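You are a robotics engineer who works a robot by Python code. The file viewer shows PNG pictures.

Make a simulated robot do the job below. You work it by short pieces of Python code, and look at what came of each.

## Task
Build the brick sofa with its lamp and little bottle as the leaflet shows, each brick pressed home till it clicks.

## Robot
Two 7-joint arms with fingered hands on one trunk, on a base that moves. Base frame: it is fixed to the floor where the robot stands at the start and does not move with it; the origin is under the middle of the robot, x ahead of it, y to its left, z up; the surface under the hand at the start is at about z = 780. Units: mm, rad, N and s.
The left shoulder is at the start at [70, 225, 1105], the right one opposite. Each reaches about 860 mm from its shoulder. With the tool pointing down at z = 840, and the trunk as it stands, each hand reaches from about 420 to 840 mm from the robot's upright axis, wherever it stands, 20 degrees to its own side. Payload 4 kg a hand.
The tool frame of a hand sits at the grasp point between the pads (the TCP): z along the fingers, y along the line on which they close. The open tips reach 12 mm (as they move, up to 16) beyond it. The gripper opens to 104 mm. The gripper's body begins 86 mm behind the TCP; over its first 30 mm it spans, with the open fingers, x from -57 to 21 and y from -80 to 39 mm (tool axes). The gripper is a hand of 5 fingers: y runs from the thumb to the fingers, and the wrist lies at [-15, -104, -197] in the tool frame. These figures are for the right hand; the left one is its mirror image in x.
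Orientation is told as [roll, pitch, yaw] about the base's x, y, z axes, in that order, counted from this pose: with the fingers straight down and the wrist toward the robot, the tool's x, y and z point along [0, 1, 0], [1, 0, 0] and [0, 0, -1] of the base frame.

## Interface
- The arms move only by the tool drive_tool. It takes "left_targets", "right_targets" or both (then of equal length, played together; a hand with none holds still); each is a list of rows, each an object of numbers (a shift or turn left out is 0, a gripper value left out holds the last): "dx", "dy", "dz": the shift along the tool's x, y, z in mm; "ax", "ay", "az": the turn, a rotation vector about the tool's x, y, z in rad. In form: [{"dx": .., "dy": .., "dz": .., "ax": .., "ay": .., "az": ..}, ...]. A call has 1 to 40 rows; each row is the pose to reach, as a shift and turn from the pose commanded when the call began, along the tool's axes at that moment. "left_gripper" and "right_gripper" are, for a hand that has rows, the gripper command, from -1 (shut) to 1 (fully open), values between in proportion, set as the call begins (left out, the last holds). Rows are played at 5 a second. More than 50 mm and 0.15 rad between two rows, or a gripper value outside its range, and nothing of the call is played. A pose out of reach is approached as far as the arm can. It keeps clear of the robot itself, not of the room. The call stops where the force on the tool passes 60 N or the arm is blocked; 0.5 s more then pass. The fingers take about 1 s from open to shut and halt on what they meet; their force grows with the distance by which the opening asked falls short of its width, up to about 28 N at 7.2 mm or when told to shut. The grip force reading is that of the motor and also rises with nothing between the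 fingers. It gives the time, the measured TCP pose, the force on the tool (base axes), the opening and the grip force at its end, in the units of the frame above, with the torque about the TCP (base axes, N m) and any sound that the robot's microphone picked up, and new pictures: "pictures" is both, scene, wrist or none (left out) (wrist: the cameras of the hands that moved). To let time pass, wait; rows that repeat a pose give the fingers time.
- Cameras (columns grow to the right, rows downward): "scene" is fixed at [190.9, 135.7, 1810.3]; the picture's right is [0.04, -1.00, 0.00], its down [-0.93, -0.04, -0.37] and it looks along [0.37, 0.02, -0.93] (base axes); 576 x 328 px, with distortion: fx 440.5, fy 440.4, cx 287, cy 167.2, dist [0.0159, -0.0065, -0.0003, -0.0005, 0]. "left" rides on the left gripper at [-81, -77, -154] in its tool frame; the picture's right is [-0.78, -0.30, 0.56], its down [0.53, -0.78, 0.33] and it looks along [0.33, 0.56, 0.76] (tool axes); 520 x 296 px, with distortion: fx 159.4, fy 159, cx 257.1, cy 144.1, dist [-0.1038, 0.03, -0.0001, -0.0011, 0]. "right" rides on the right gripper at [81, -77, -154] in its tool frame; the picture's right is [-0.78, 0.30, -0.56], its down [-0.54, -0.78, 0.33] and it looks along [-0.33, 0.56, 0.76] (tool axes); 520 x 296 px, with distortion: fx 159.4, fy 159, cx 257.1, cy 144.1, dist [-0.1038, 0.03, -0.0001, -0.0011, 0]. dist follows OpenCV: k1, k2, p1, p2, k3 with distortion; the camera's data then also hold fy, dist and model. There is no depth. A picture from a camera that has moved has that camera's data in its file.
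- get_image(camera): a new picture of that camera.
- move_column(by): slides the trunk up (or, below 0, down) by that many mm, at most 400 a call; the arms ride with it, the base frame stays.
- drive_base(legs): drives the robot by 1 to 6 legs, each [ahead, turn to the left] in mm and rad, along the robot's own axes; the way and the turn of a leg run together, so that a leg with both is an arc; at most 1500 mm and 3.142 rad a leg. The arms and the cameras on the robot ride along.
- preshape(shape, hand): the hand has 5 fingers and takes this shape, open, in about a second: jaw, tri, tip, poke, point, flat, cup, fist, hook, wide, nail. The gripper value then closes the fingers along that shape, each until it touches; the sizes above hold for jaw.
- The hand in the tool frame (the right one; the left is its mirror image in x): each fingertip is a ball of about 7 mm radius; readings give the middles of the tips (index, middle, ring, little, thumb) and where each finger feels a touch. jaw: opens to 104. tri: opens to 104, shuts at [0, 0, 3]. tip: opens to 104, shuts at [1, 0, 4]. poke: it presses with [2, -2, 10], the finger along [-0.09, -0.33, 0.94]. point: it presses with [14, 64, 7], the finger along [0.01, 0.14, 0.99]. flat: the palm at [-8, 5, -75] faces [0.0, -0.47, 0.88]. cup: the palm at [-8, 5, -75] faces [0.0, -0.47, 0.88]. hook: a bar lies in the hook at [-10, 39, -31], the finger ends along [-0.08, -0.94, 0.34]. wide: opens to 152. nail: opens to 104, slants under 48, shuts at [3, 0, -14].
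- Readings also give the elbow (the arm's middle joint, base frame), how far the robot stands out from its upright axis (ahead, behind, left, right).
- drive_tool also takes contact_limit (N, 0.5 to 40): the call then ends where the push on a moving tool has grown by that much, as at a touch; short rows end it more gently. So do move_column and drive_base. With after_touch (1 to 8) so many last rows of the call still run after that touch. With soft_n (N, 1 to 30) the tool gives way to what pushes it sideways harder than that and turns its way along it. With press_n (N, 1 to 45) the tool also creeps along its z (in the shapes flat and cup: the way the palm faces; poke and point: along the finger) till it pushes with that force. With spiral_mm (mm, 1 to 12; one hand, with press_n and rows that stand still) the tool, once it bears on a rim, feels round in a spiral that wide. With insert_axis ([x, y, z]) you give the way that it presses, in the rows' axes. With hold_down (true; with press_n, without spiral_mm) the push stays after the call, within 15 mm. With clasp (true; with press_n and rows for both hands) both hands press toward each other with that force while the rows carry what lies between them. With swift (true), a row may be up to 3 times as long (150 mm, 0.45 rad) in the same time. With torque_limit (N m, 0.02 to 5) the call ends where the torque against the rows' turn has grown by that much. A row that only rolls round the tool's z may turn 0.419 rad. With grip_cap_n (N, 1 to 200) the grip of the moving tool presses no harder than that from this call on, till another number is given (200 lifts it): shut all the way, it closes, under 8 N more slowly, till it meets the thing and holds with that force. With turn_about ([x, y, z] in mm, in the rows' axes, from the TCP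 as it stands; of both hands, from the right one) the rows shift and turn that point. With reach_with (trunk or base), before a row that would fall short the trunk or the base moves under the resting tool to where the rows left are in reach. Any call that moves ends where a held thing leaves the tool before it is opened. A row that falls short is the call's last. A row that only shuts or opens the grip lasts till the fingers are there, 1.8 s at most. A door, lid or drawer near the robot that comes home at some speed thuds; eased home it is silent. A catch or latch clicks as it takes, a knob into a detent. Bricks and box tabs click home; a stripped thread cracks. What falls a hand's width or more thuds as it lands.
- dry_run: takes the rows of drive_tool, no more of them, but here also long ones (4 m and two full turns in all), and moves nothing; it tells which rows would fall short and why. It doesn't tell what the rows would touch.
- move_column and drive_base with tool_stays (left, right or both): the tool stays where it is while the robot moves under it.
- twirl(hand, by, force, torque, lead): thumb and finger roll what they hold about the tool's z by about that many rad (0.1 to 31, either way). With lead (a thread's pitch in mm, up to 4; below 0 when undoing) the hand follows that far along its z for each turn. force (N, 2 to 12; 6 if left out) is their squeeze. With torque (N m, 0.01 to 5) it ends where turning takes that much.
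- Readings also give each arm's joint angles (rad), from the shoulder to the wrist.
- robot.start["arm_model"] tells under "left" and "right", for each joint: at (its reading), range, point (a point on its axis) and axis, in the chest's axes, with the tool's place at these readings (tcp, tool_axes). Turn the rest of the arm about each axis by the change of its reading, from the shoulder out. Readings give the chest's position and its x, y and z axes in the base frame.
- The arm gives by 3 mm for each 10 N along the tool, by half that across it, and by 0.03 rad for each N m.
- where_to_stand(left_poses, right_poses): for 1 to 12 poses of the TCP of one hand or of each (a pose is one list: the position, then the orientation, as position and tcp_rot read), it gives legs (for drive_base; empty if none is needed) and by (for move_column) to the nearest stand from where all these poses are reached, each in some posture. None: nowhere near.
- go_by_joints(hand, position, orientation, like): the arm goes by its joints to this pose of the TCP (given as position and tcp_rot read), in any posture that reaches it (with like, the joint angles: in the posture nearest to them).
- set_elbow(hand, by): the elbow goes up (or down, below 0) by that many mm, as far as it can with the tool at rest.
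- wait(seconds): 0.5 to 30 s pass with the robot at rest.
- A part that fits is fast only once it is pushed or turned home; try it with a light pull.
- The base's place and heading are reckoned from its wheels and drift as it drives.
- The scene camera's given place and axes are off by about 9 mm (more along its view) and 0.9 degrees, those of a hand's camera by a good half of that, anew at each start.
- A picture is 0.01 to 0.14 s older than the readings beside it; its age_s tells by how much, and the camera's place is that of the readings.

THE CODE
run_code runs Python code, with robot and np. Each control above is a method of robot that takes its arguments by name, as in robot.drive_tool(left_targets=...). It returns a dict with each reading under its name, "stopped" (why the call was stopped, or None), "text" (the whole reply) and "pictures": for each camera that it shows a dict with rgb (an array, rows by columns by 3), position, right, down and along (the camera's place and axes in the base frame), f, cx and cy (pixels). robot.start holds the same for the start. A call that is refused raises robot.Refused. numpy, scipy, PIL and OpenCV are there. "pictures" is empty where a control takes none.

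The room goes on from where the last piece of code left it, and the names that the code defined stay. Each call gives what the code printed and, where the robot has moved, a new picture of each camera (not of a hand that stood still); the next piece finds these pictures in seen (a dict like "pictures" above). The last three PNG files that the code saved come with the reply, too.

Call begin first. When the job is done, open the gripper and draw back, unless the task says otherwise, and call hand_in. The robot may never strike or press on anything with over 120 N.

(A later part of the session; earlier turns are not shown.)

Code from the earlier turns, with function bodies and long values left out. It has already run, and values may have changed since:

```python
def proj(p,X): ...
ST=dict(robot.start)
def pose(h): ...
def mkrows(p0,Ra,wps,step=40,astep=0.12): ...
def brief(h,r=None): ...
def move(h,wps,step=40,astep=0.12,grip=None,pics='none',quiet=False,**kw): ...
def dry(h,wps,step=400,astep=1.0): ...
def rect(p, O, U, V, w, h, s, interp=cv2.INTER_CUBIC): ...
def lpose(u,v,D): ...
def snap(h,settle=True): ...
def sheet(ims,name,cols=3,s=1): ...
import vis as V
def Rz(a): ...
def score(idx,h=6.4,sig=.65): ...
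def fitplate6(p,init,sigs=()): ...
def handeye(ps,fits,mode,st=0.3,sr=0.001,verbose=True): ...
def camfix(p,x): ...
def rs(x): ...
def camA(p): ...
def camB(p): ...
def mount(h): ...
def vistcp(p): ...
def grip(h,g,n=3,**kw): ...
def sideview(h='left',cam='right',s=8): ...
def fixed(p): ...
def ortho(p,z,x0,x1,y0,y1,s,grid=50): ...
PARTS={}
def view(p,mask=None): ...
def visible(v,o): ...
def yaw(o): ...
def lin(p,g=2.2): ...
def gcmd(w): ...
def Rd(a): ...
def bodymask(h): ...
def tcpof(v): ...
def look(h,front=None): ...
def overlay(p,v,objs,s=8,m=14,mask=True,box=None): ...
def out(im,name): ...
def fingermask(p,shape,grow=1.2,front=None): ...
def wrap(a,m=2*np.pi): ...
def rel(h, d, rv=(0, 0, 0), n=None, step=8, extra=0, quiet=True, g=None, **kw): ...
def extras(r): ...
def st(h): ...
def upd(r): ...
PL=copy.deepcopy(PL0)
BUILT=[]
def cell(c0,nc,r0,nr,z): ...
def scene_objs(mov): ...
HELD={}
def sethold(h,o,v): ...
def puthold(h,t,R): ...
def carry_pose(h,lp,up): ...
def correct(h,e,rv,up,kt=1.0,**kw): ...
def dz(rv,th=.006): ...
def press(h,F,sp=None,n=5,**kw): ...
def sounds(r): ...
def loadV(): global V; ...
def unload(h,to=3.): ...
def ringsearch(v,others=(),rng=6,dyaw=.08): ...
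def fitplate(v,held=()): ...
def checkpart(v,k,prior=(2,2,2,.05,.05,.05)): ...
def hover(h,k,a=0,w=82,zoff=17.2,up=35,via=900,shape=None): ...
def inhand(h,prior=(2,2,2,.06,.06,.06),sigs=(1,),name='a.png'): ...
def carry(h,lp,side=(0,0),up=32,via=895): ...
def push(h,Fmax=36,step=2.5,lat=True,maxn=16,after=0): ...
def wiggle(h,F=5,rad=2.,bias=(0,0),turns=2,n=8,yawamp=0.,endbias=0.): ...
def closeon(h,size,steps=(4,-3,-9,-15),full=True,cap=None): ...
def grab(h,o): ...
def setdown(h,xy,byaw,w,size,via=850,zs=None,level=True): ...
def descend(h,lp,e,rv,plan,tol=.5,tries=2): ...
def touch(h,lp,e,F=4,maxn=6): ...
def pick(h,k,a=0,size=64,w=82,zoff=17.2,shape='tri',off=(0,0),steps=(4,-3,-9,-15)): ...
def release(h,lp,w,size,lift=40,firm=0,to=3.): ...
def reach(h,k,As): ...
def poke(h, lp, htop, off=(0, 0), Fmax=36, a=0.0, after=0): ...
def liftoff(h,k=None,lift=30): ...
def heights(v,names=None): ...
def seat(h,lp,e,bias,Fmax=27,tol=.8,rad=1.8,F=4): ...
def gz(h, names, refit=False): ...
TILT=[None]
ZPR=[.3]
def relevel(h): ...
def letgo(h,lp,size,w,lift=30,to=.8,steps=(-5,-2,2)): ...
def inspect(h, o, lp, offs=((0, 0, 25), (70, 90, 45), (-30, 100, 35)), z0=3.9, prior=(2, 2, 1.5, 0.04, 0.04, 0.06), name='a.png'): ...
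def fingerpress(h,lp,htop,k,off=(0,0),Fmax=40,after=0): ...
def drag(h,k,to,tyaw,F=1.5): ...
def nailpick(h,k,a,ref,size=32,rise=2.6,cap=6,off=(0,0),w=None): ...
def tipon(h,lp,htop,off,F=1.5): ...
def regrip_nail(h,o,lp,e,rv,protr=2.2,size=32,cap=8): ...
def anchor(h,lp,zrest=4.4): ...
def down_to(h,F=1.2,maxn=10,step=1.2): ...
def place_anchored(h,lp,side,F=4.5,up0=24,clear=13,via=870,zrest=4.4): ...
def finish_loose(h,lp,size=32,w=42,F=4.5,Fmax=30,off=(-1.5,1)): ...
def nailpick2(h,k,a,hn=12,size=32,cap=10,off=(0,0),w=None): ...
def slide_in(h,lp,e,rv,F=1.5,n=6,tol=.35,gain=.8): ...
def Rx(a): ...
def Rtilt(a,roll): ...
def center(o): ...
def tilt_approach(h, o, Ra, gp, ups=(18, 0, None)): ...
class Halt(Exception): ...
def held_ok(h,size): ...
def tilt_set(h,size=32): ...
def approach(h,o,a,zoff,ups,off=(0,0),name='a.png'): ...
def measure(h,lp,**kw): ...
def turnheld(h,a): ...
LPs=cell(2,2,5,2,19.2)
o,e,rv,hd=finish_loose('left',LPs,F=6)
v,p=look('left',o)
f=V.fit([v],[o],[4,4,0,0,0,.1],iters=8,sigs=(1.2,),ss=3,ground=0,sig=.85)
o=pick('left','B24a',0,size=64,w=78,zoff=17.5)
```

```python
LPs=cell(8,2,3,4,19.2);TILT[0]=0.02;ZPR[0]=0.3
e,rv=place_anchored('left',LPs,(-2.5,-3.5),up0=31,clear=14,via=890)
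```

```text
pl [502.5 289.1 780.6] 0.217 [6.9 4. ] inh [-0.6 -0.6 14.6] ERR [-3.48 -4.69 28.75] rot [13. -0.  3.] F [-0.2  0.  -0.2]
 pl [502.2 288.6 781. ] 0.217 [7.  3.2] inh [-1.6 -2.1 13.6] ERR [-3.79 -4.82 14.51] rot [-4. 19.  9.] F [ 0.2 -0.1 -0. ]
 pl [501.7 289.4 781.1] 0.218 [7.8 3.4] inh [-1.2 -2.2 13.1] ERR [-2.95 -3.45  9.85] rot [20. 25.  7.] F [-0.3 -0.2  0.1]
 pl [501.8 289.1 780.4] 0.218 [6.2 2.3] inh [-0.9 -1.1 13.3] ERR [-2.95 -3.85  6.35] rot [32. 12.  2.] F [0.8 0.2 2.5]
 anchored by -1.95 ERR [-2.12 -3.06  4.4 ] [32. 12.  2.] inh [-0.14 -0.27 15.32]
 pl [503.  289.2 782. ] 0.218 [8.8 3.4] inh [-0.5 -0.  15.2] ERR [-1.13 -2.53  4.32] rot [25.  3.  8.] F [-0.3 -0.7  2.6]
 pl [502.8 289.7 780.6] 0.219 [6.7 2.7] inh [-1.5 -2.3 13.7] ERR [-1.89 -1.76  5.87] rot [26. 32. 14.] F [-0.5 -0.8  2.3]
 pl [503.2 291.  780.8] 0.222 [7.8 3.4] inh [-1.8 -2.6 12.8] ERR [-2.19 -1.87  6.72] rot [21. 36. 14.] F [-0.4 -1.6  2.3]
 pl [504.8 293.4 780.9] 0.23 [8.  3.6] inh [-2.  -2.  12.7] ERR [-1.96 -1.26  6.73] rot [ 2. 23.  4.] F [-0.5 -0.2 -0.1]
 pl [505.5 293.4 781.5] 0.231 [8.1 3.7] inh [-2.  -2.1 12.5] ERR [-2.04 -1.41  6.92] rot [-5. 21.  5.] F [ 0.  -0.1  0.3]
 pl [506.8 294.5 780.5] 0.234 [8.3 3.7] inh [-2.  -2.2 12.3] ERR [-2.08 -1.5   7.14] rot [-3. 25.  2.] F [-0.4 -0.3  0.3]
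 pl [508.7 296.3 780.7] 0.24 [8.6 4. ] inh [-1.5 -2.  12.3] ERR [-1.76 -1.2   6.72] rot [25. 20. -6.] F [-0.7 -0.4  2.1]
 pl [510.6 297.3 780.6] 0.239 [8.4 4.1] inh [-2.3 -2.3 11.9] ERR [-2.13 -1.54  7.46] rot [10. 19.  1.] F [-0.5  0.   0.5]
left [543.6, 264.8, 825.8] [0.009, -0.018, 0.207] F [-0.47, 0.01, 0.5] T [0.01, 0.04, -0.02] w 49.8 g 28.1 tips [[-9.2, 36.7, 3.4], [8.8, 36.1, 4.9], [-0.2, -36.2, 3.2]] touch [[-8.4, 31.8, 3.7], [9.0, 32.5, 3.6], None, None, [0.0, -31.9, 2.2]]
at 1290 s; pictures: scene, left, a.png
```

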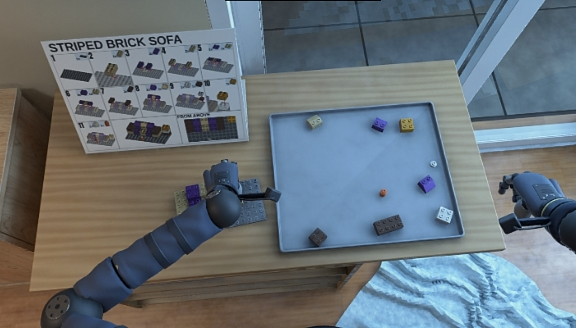

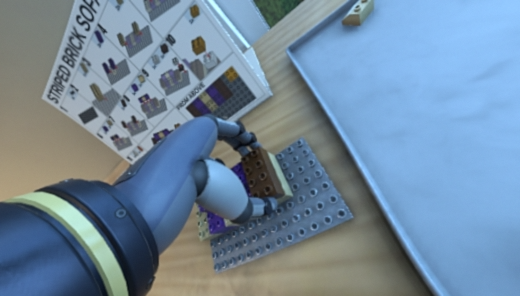

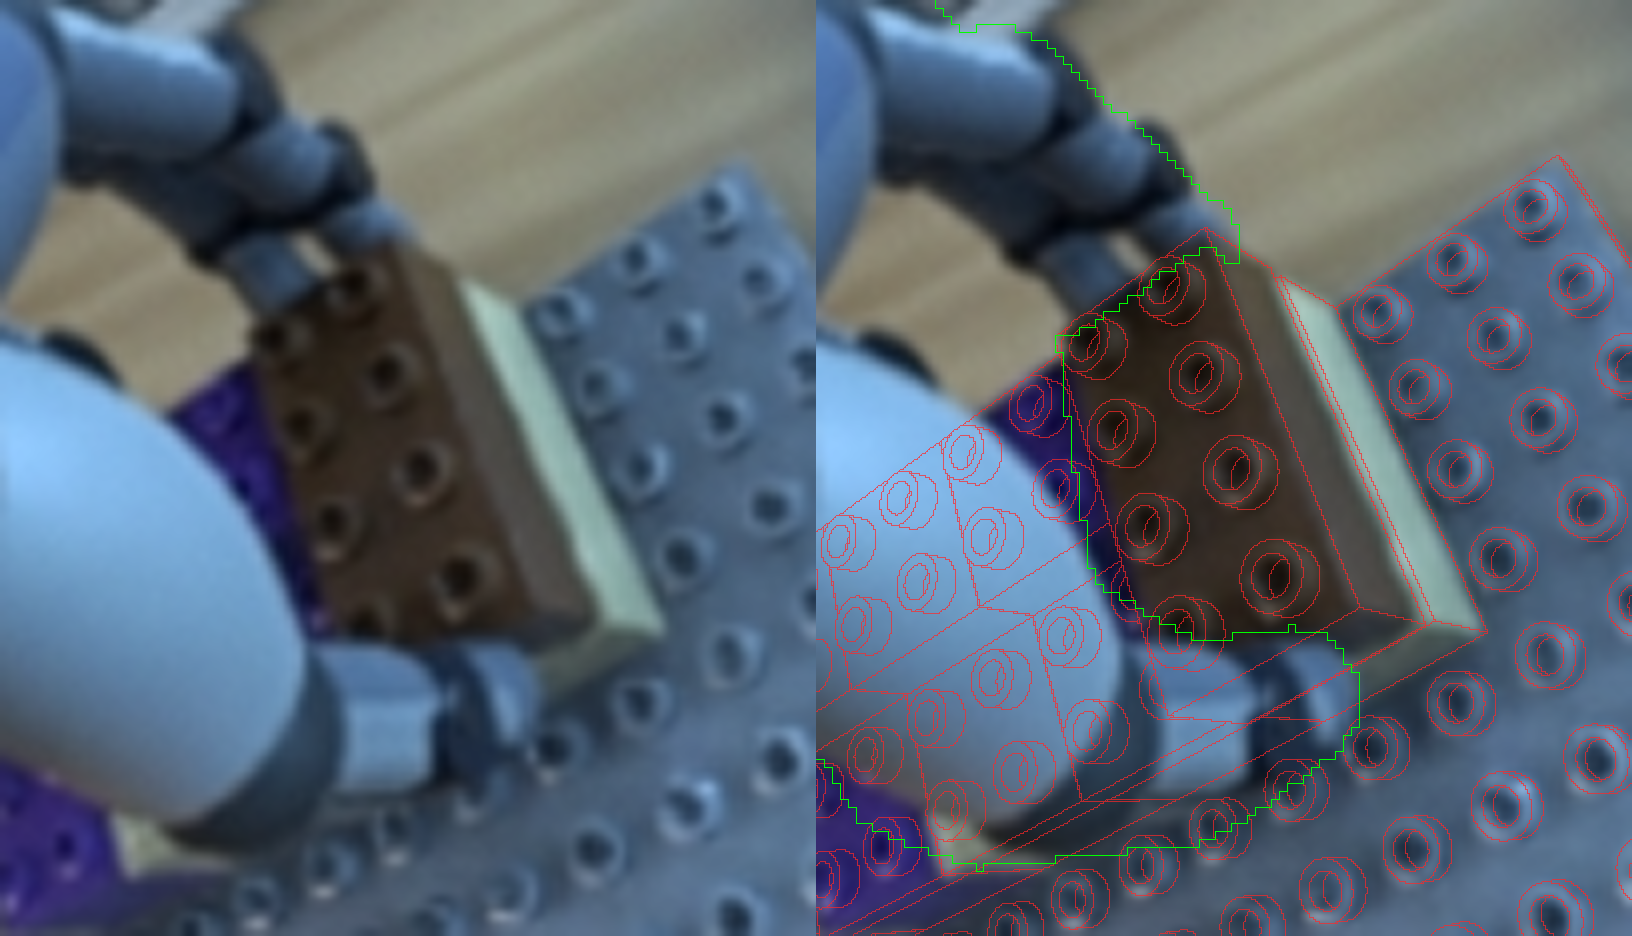

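```python
ZPR[0]=0.08
down_to('left',F=3);e,rv=measure('left',LPs);e,rv=anchor('left',LPs,3.6)
down_to('left',F=8,step=1.5);e,rv=measure('left',LPs);st('left')
```

```text
pl [510.2 296.8 780.2] 0.233 [7.1 3.2] inh [-2.5 -2.4 11.9] ERR [-2.19 -1.17  6.79] rot [ 4. 31. 11.] F [-1.2  0.8  4. ]
 anchored by -3.19 ERR [-1.21  0.08  3.6 ] [ 4. 31. 11.] inh [-1.21 -1.49 15.07]
 pl [510.8 296.7 780.6] 0.229 [9.2 4.4] inh [-1.4 -1.5 15. ] ERR [-1.29  0.03  3.14] rot [-17.  27.  15.] F [-0.5  1.1  9.4]
left [543.2, 264.3, 824.1] [0.007, -0.02, 0.209] F [-0.54, 1.07, 9.38] T [-0.01, 0.11, 0.16] w 49.9 g 27.7 tips [[-9.2, 36.7, 3.4], [8.5, 35.1, 3.9], [-1.6, -35.9, 3.0]] touch [[-9.2, 32.5, 3.7], [8.3, 31.4, 2.4], None, None, [-0.2, -32.4, 3.1]]
at 1294 s; pictures: scene, a.png
```

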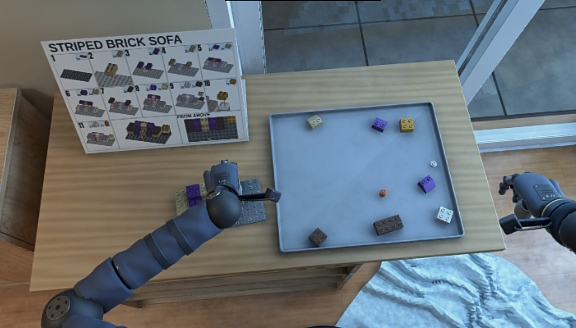

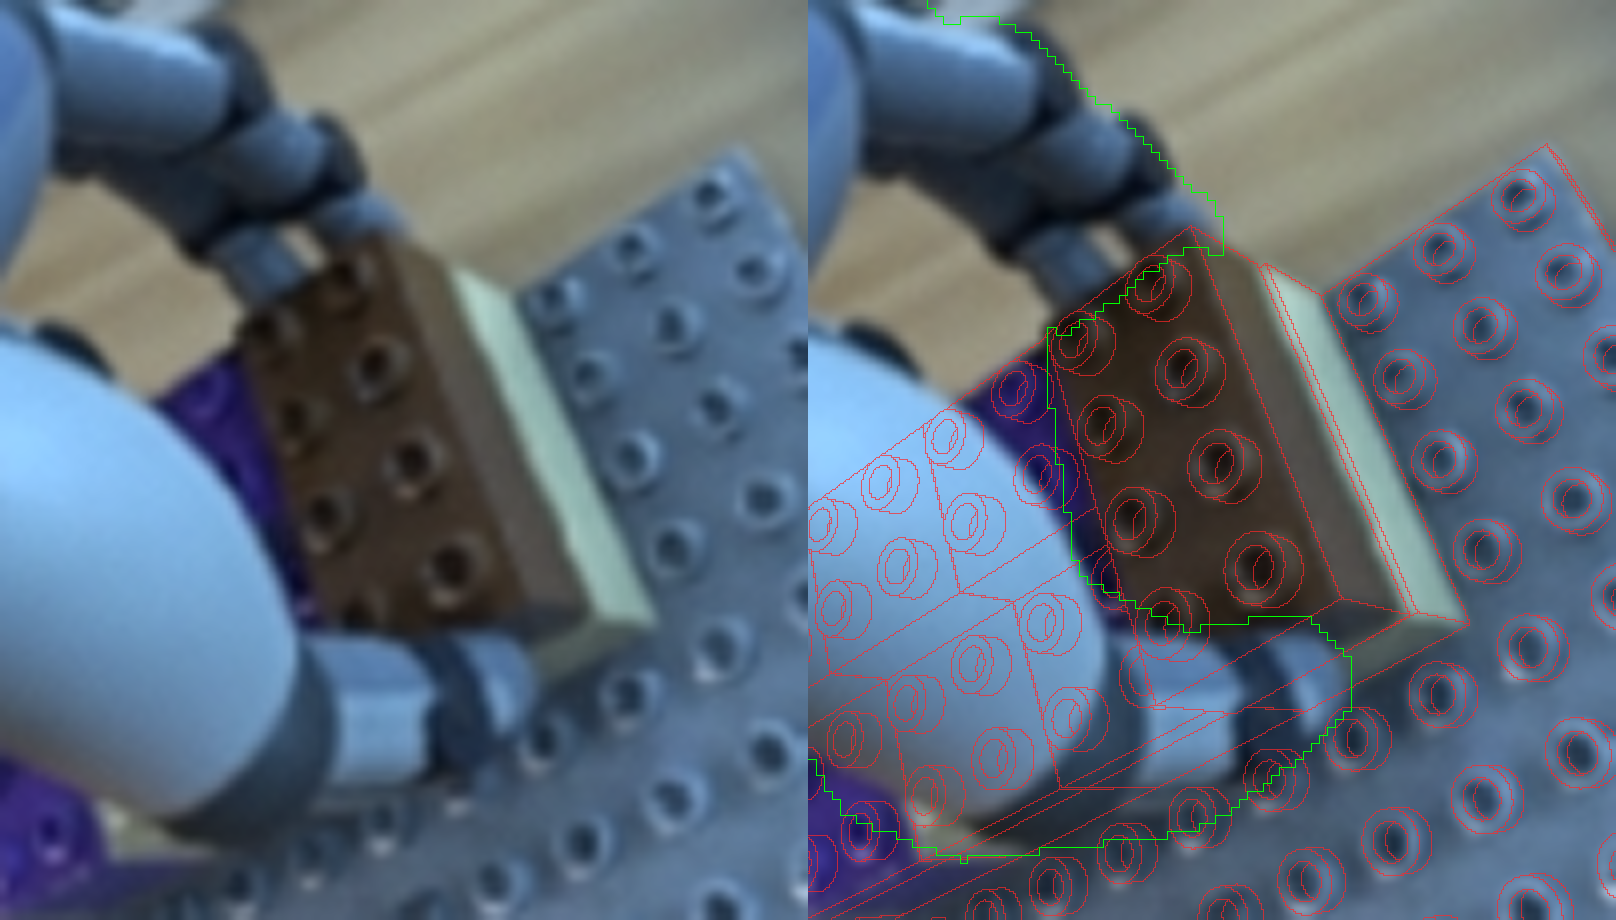

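```python
unload('left',2.5)
for s in (-18,-12,-7,-2,4): grip('left',gcmd(64+s),3)
grip('left',gcmd(78),3);st('left')
r=rel('left',(0,0,35),step=5,contact_limit=4)
o=HELD.pop('left')[0];PARTS.pop(o['name'],None)
e,rv=inspect('left',o,LPs)
```

```text
unloaded [543.0, 264.1, 824.5] [-0.7, 0.0, 1.5] [0.01, -0.02, 0.1]
left [543.2, 264.1, 824.0] [0.009, -0.017, 0.205] F [-0.1, 0.15, 0.19] T [-0.02, -0.01, -0.04] w 78.9 g 0.1 tips [[-9.0, 46.3, 3.8], [8.9, 45.4, 3.6], [-0.3, -47.1, 3.1]] touch None
 inspect B24a ERR [-0.04  0.62  3.44] rot [ 26. -12.   1.] [3.7 5.6 5. ] sd [0.03 0.02 0.08]
at 1309 s; pictures: scene, left, a.png
```

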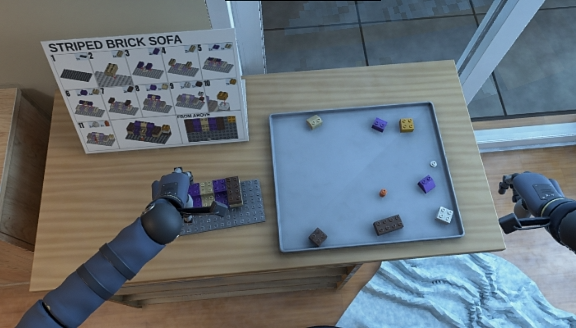

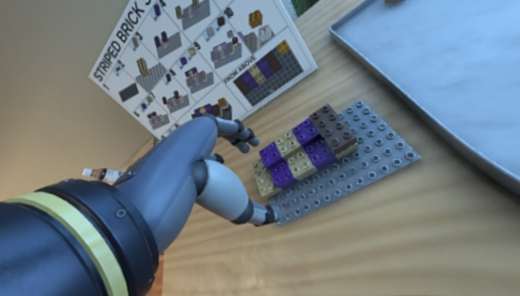

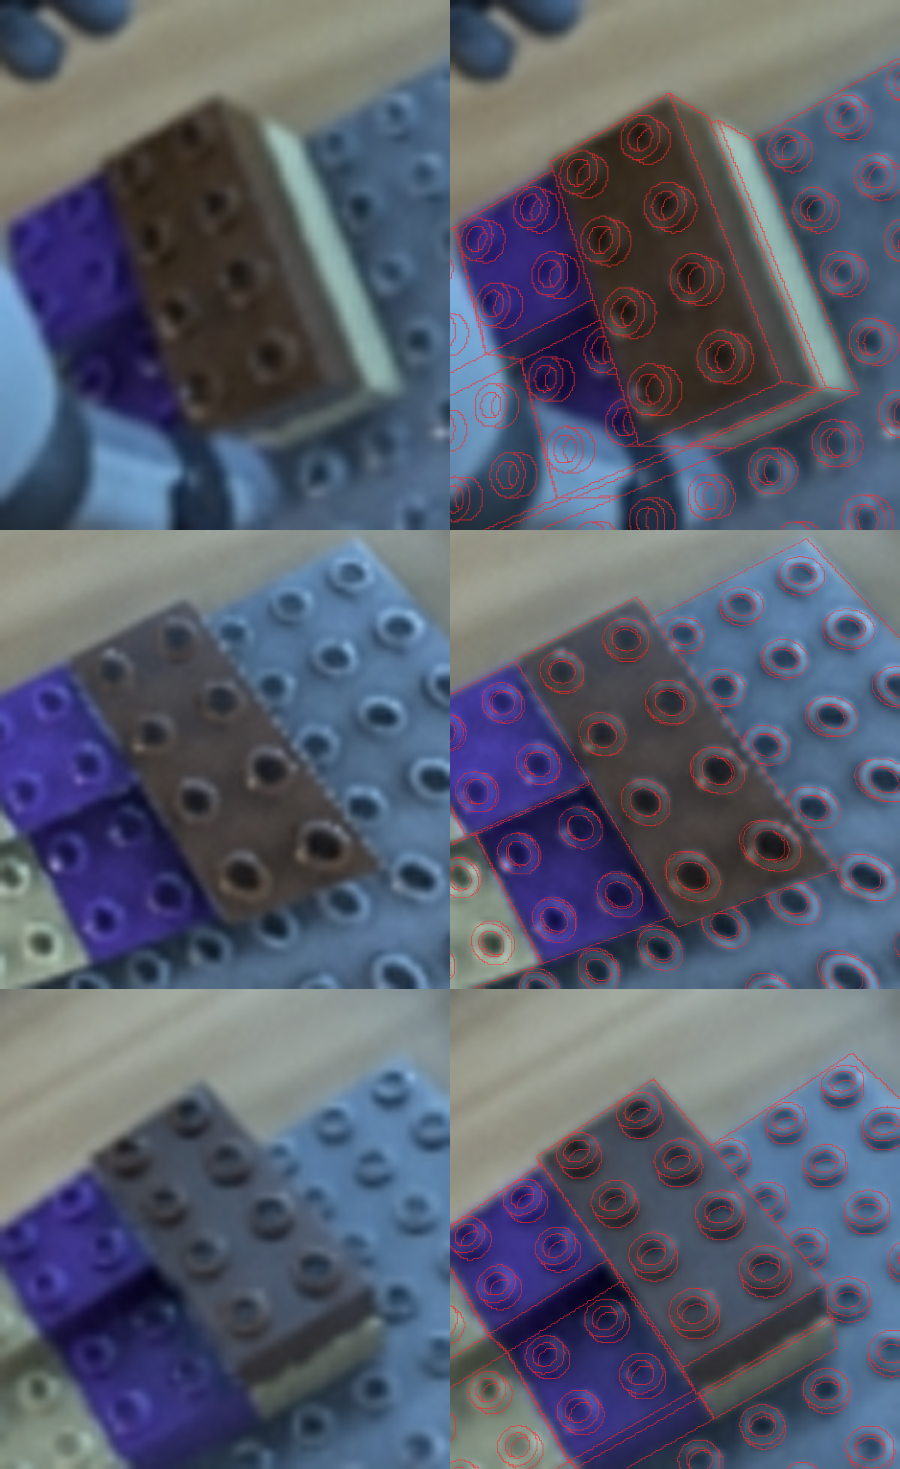

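```python
BUILT.append((o,LPs))
hd=fingerpress('left',LPs,19.2,'B24a',off=(-1,0.5),Fmax=40,after=1);print(hd)
```

```text
tip off [-1.55 -1.51 -0.66]
left p=[541.3 266.9 838.2] rot=[0.004, 0.004, 0.191] F=[-0.3, 0.2, -0.1] w=0.0 g=0.1 stop=stopped in row 10 (left hand): the force on the tool changed by as much as was asked; the commanded pose now lies on the row's line, as far along as the tool got
left [541.3, 266.9, 838.2] [0.004, 0.004, 0.191] F None T [-0.02, -0.01, -0.02] w 0.0 g 0.1 tips [[-3.0, -2.6, 2.4], [-6.1, -3.8, -40.9]] touch None
push z/F 838.2/3 838.3/9 839.0/11 837.2/14 836.5/17 835.6/20 835.9/23 836.4/27 836.3/32 835.2/35* 835.2/39 heard: click F [-5.19, 3.04, 38.82] T [-0.14, -0.15, -0.01]
left [541.3, 266.6, 835.2] [-0.011, -0.028, 0.192] F [-5.19, 3.04, 38.82] T [-0.14, -0.15, -0.01] w 0.0 g 0.0 tips [[-1.8, -0.4, 2.4], [-6.1, -3.8, -40.9]] touch [[-4.8, 3.9, 11.0], None, None, None, None]
unloaded [541.0, 266.6, 835.9] [1.0, -0.6, 2.9] [-0.01, -0.02, 0.02]
 plate [511.79 298.57 780.79] 0.196
 check B24a [-0.09  0.73  0.54] [24. -7.  7.] [3.] sd [0.07 0.12 0.26]
click
at 1333 s; pictures: scene, left, b.png
```

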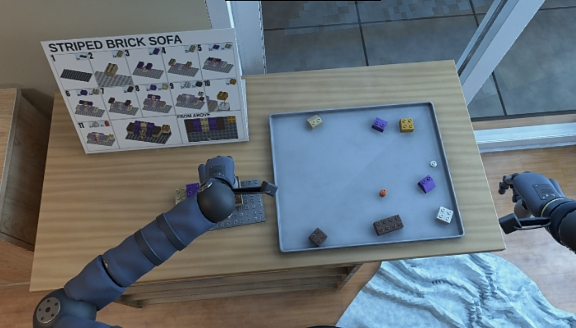

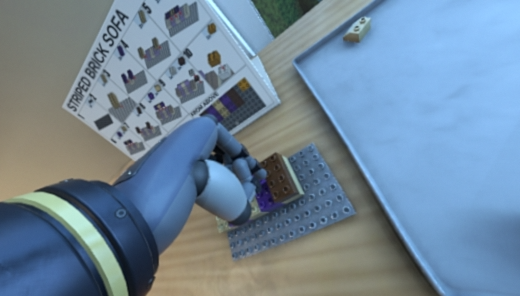

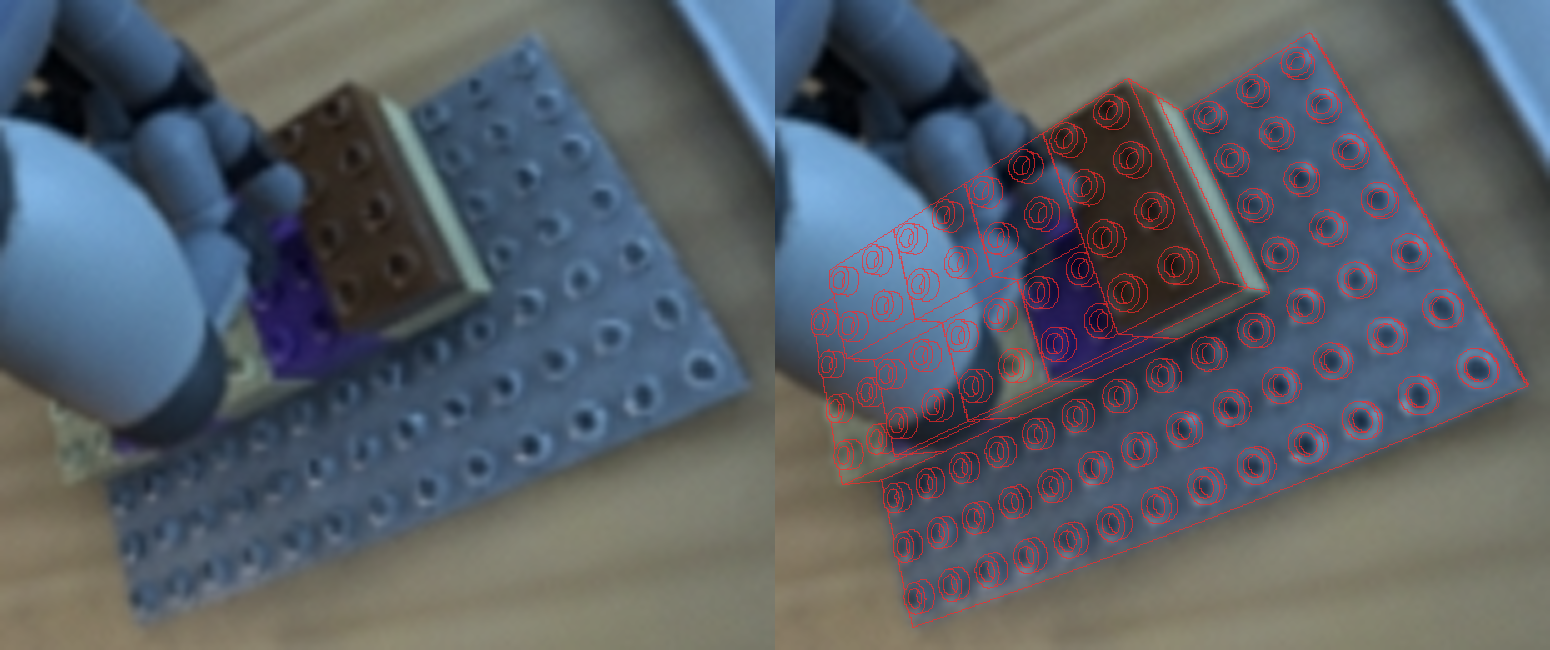

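```python
reach('left','B24b',[0])
o=PARTS['B24b'];txt=dry('left',[([o['t'][0],o['t'][1],890],Rd(yaw(o))),(o['t']+[0,0,17],Rd(yaw(o)))])
if txt.startswith('every'):
    o=pick('left','B24b',0,size=64,w=78,zoff=17.8)
else: print(txt)
```

```text
left B24b a 0 yaw -1.27 every row is in reach
left p=[ 471.4 -108.5  836.6] rot=[0.001, 0.004, -1.269] F=[-0.1, 0.4, 0.6] w=77.1 g=0.0 stop=None
 part [ 471.44 -108.92  784.  ] -1.233 [5.8] move [  0.98  -0.21 -20.42]
 part [ 470.37 -110.22  784.  ] -1.236 [4.9] move [  0.98   1.11 -14.15]
 part [ 470.85 -109.46  784.  ] -1.242 [5.4] move [-1.17 -0.57  0.37]
left [472.9, -109.1, 801.4] [0.0, 0.005, -1.24] F [-0.34, 0.26, 0.0] T [0.02, -0.01, 0.03] w 51.8 g 27.8 tips [[-8.1, 36.7, 3.3], [8.3, 36.2, 4.5], [-0.8, -35.6, 3.5]] touch [[-7.7, 32.0, 4.6], [9.5, 31.9, 3.8], None, None, [-0.1, -32.5, 3.7]]
 inhand [-0.82  0.84 18.27] world tilt [-1233.     1.    13.] [5.7]
left [473.2, -110.1, 828.9] [0.002, 0.005, -1.24] F [0.27, -0.1, 0.22] T [-0.02, 0.02, 0.0] w 51.7 g 28.3 tips [[-8.1, 36.7, 3.3], [8.3, 36.2, 4.5], [-0.8, -35.6, 3.5]] touch [[-8.2, 32.2, 4.3], [9.5, 32.4, 4.0], None, None, [0.4, -32.2, 2.9]]
at 1353 s; pictures: scene, left, a.png
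```

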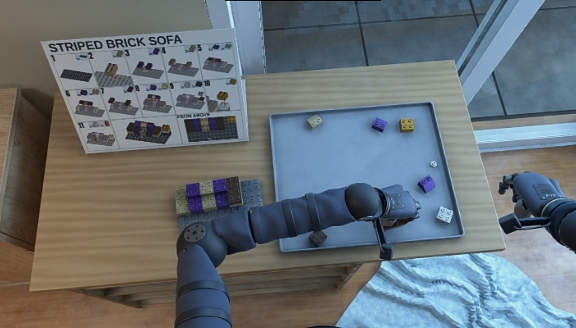

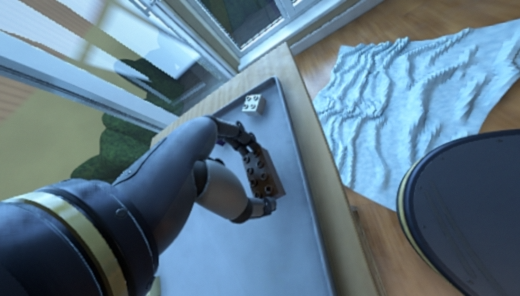

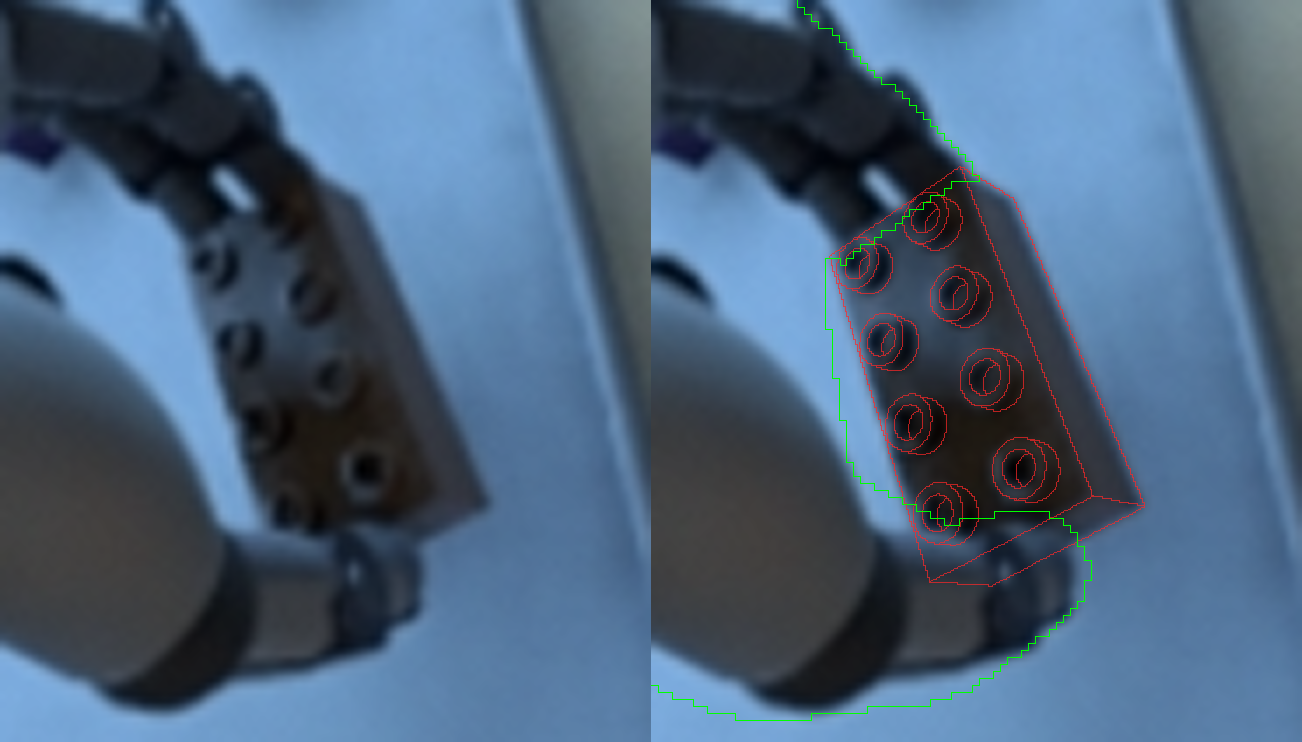

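```python
LPs=cell(0,2,3,4,19.2);TILT[0]=0.02;ZPR[0]=0.06
e,rv=place_anchored('left',LPs,(-2.,3.5),up0=31,clear=14,via=890)
```

```text
pl [510.9 298.5 781. ] 0.195 [7.3 3.6] inh [-0.8  2.1 18.3] ERR [-0.63  3.3  29.46] rot [-22. -16.  -3.] F [0.  0.1 0.2]
 pl [511.6 298.4 779.9] 0.195 [7.6 2.8] inh [-0.8  1.6 18.3] ERR [-2.03  1.85 15.35] rot [-7.  2.  0.] F [ 0.2  0.  -0.4]
 pl [510.7 298.7 781. ] 0.195 [7.8 2.2] inh [-0.8  1.7 18.2] ERR [-3.46  2.84  8.73] rot [-3. -7. -2.] F [ 0.1 -0.  -0.4]
 pl [511.4 299.  780.6] 0.196 [8.9 2.4] inh [-0.8  1.8 18.2] ERR [-3.72  4.07  3.07] rot [ 5. -7. -0.] F [-0.   0.1  2.3]
 anchored by 1.33 ERR [-4.38  3.33  4.4 ] [ 5. -7. -4.] inh [-1.51  1.11 16.89]
 pl [511.3 298.1 780.7] 0.196 [9.3 2.6] inh [-1.3  1.1 16.9] ERR [-3.51  2.68  4.17] rot [12. -6. -3.] F [-1.   0.5  2.3]
 pl [510.5 299.  780.3] 0.195 [8.6 2.1] inh [-1.5  1.  16.9] ERR [-1.57  0.21  4.68] rot [13. -2. -3.] F [-0.3  0.1  1.3]
 pl [510.8 298.2 780.9] 0.195 [7.4 1.8] inh [-1.4  1.1 16.9] ERR [-0.09 -0.03  4.31] rot [15. -7. -3.] F [-1.  -0.2  2.3]
left [515.8, 390.5, 828.0] [0.004, 0.012, 0.19] F [-1.04, -0.23, 2.28] T [0.01, -0.06, 0.03] w 50.6 g 28.0 tips [[-9.1, 36.0, 3.7], [8.3, 36.2, 4.5], [-0.8, -35.6, 3.5]] touch [[-8.5, 32.1, 3.8], [8.1, 32.3, 3.9], None, None, [0.0, -31.1, 3.0]]
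at 1372 s; pictures: scene, left, a.png
```

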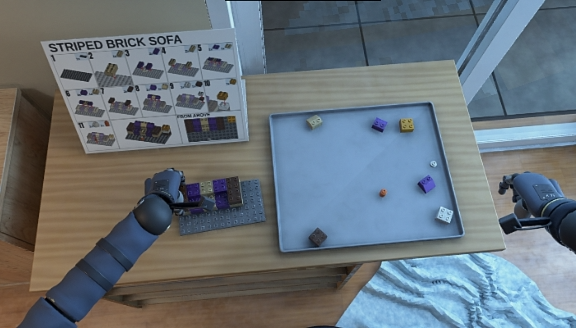

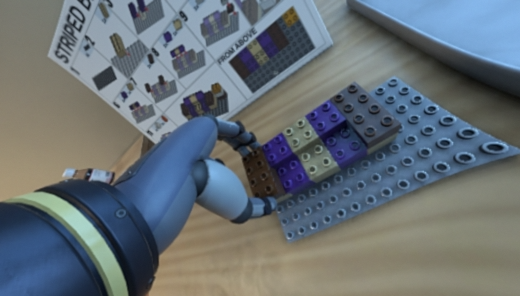

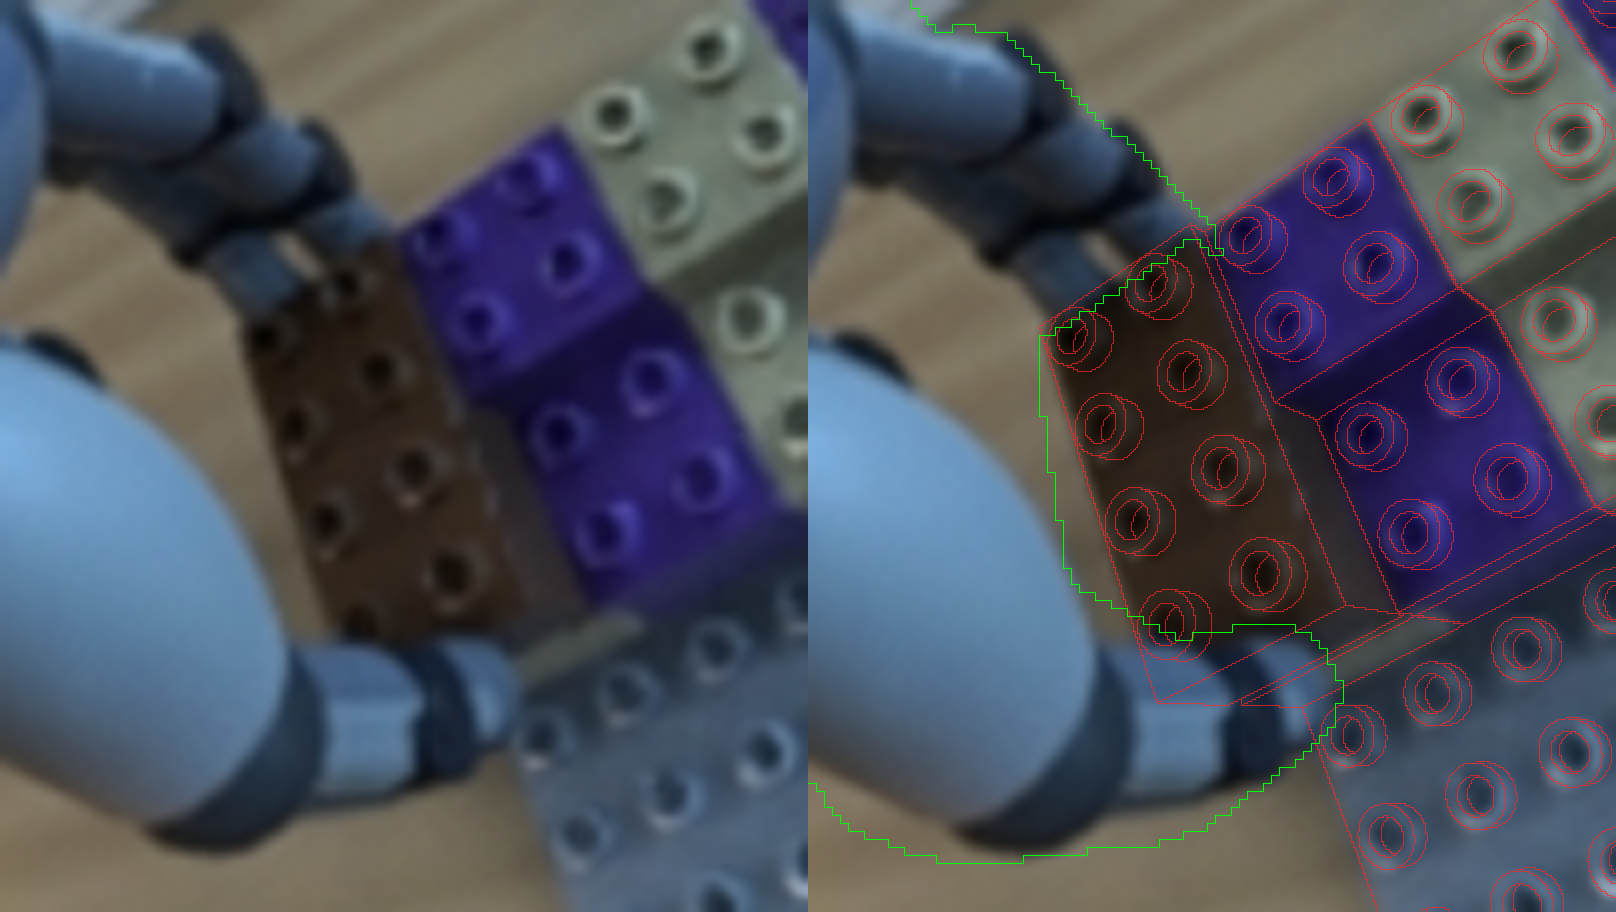

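```python
down_to('left',F=8,step=1.5);e,rv=measure('left',LPs,name=None)
unload('left',3)
for s in (-18,-12,-7,-2,4): grip('left',gcmd(64+s),3)
grip('left',gcmd(78),3);st('left')
r=rel('left',(0,0,35),step=5,contact_limit=4)
o=HELD.pop('left')[0];PARTS.pop(o['name'],None)
e,rv=inspect('left',o,LPs)
et=e[:2]+19*np.array([rv[1],-rv[0]]);print('top err',et)
if np.abs(et).max()<.55 and abs(rv[2])<.02 and e[2]<4.4:
    BUILT.append((o,LPs))
    hd=fingerpress('left',LPs,19.2,'B24b',off=(-1,0.),Fmax=40,after=1);print(hd)
```

```text
pl [510.5 298.4 781.4] 0.196 [8.4 2.2] inh [-0.9  1.2 16.9] ERR [1.33 0.66 2.62] rot [ 11. -12.  -6.] F [-1.2  1.1  8.8]
unloaded [519.2, 391.3, 827.9] [-1.4, -0.6, 3.1] [0.02, -0.01, 0.04]
left [519.4, 391.4, 826.5] [0.004, 0.013, 0.189] F [0.17, -0.02, 0.12] T [-0.01, 0.0, 0.0] w 79.4 g 0.0 tips [[-8.7, 46.5, 4.5], [8.6, 45.5, 4.6], [-0.4, -46.7, 2.9]] touch None
 inspect B24b ERR [0.12 0.56 3.49] rot [30. 20.  4.] [3.5 4.  3.6] sd [0.03 0.03 0.1 ]
top err [ 0.49 -0.02]
 tip off [-1.77  0.78 -1.25]
left p=[518.1 392.1 838.8] rot=[-0.002, -0.001, 0.19] F=[-0.7, 0.4, 0.9] w=0.0 g=0.1 stop=stopped in row 10 (left hand): the force on the tool changed by as much as was asked; the commanded pose now lies on the row's line, as far along as the tool got
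left [518.1, 392.1, 838.8] [-0.002, -0.001, 0.19] F None T [0.02, 0.0, 0.0] w 0.0 g 0.1 tips [[-2.9, -0.9, 2.7], [-6.0, -2.8, -40.5]] touch [[-5.6, 2.9, 11.4], None, None, None, None]
push z/F 838.7/5 838.5/8 837.4/11 837.8/15 836.7/18 836.6/21 835.2/22 834.8/26 835.2/30 834.4/32* 835.0/36 heard: click F [-0.99, 0.8, 36.1] T [-0.16, -0.16, 0.01]
left [518.7, 390.9, 835.0] [-0.01, -0.036, 0.189] F [-0.99, 0.8, 36.1] T [-0.16, -0.16, 0.01] w 0.0 g 0.0 tips [[-2.0, -0.2, 2.6], [-6.0, -2.8, -40.5]] touch [[-5.4, 2.8, 11.5], None, None, None, None]
unloaded [517.3, 393.7, 834.2] [0.0, -0.2, 0.5] [-0.03, 0.03, 0.02]
 plate [511.17 298.47 781.95] 0.203
 check B24b [ 0.13  0.58 -0.09] [16. 14. 10.] [2.3] sd [0.16 0.26 0.46]
click
at 1414 s; pictures: scene, left, a.png, b.png
```

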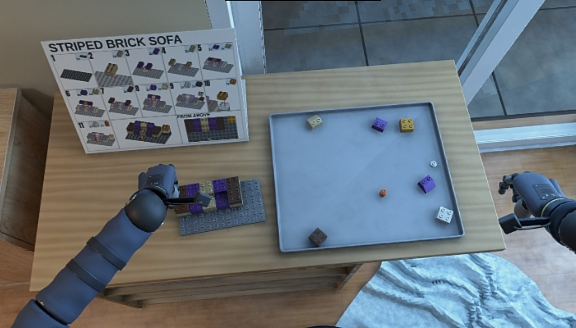

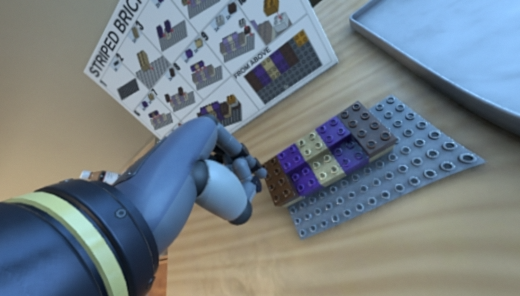

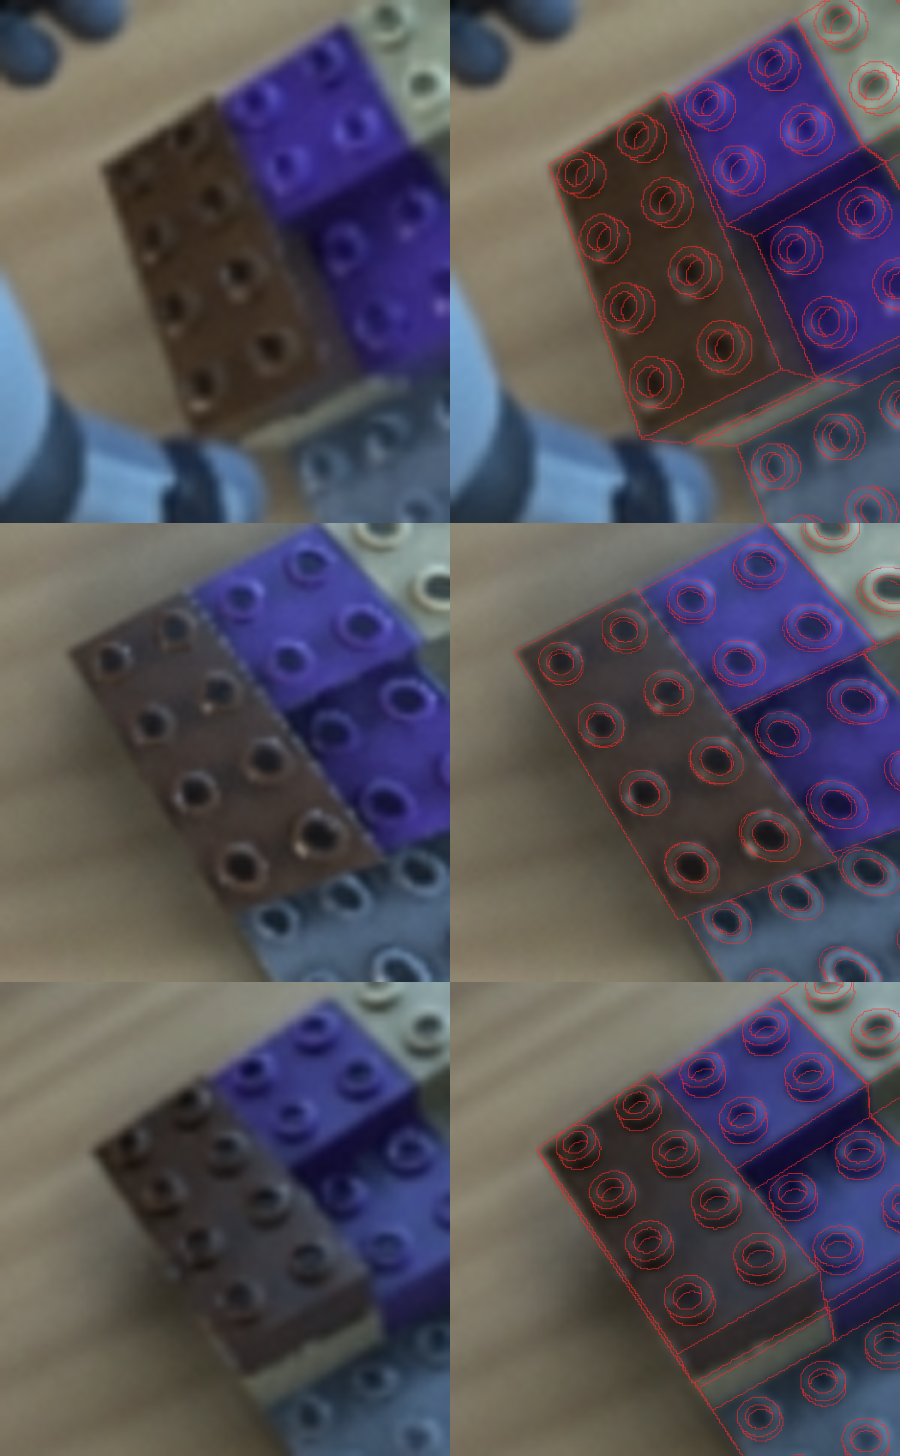

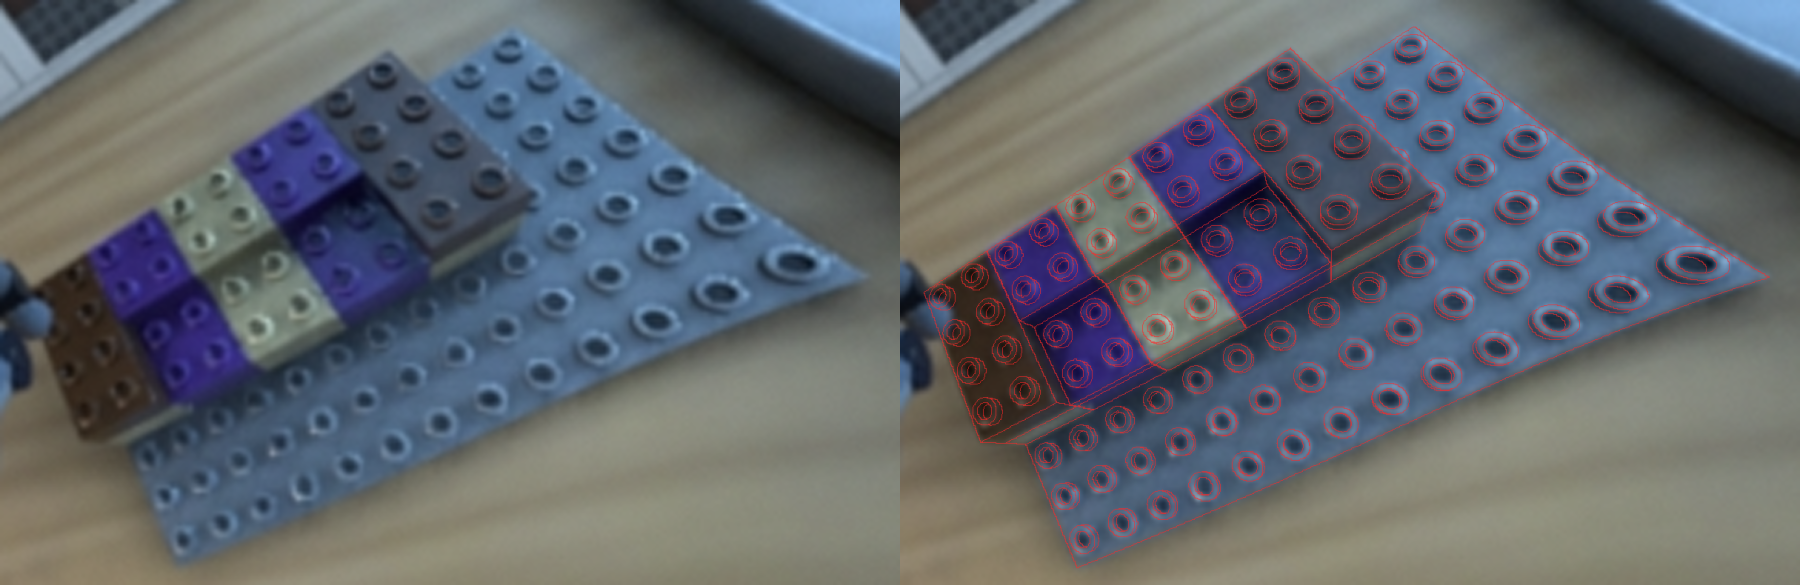

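```python
move('left',[([520,380,900],Rd(0.2))],quiet=True)
upd(robot.preshape(shape='tip',hand='left'))
move('left',[([680,120,885],Rd(-0.4))],grip=gcmd(44),quiet=True)
reach('left','Ts',[np.pi/2,np.pi])
reach('left','Psa',[-np.pi/2,-np.pi,-1.5*np.pi])
reach('left','Psb',[0,-np.pi/2])
reach('right','Ts',[np.pi/2,np.pi,1.5*np.pi])
reach('right','Psa',[-np.pi/2,-np.pi])
reach('right','Psb',[0,-np.pi/2,np.pi/2])
v,p=look('left')
for k in ('Ts',):
    o=PARTS[k];f=V.fit([v],[o],[4,4,0,0,0,.1],iters=8,sigs=(1.2,),ss=3,ground=0,sig=.85);print(o['t'],yaw(o),f['rms'])
    out(overlay(p,v,[o],m=22,s=8),'a.png')
out(np.hstack([ortho(p,784,640,840,-60,190,3.5),ortho(p,799,640,840,-60,190,3.5)]),'b.png')
```

```text
left Ts a 1.57 yaw -1.01 left hand would fall short: row 2 (row 2: the arm is stretched; short by 49.0 mm and 0.0 rad; the last pose is in reach with the trunk moved by -100.0 mm; with reach_with the robot looks for a place f
left Ts a 3.14 yaw 0.56 every row is in reach
left Psa a -1.57 yaw 1.14 left hand would fall short: row 2, 3 (row 2: joint 2 at its end (1 is at the shoulder); short by 78.0 mm and 0.506 rad; no clear posture reaches the last pose from here; it does with the base 200.0 mm
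left Psa a -3.14 yaw -0.43 left hand would fall short: row 1, 2 (row 1: the arm is stretched; short by 7.0 mm and 0.0 rad; no clear posture reaches the last pose from here; it does with the base 100.0 mm ahead and 0.0 to the le
left Psa a -4.71 yaw -2.0 left hand would fall short: row 2, 3 (row 2: the arm is stretched; short by 107.0 mm and 0.733 rad; no clear posture reaches the last pose from here; it does with the base 200.0 mm ahead and 0.0 to th
left Psb a 0 yaw 0.66 left hand would fall short: row 2, 3 (row 2: the arm would meet the robot's body; short by 59.0 mm and 0.192 rad; no clear posture reaches the last pose from here; it does with the tool turned by [-0.
left Psb a -1.57 yaw -0.91 every row is in reach
right Ts a 1.57 yaw -1.01 right hand would fall short: row 2, 3 (row 2: the arm is stretched; short by 72.0 mm and 0.157 rad; no clear posture reaches the last pose from here; it does with the base 200.0 mm ahead and 0.0 to th
right Ts a 3.14 yaw 0.56 right hand would fall short: row 2, 3 (row 2: joint 7 at its end (1 is at the shoulder); short by 19.0 mm and 0.017 rad; the last pose is in reach with the trunk moved by -100.0 mm; with reach_with th
right Ts a 4.71 yaw 2.14 right hand would fall short: row 2, 3, 4 (row 2: joint 7 at its end (1 is at the shoulder); short by 146.0 mm and 0.663 rad; no clear posture reaches the last pose from here; it does with the base 200
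right Psa a -1.57 yaw 1.14 right hand would fall short: row 2, 3 (row 2: joint 7 at its end (1 is at the shoulder); short by 157.0 mm and 0.489 rad; no clear posture reaches the last pose from here; it does with the base 100.0 
right Psa a -3.14 yaw -0.43 every row is in reach
right Psb a 0 yaw 0.66 every row is in reach
right Psb a -1.57 yaw -0.91 every row is in reach
right Psb a 1.57 yaw 2.23 right hand would fall short: row 1, 2, 3, 4 (row 1: joint 7 at its end (1 is at the shoulder); short by 11.0 mm and 0.14 rad; another posture of the arm reaches the last pose; with reach_with the robo
[749.39  68.63 784.  ] -2.6040376071707954 [np.float64(9.6)]
at 1418 s; pictures: scene, left, a.png, b.png
```

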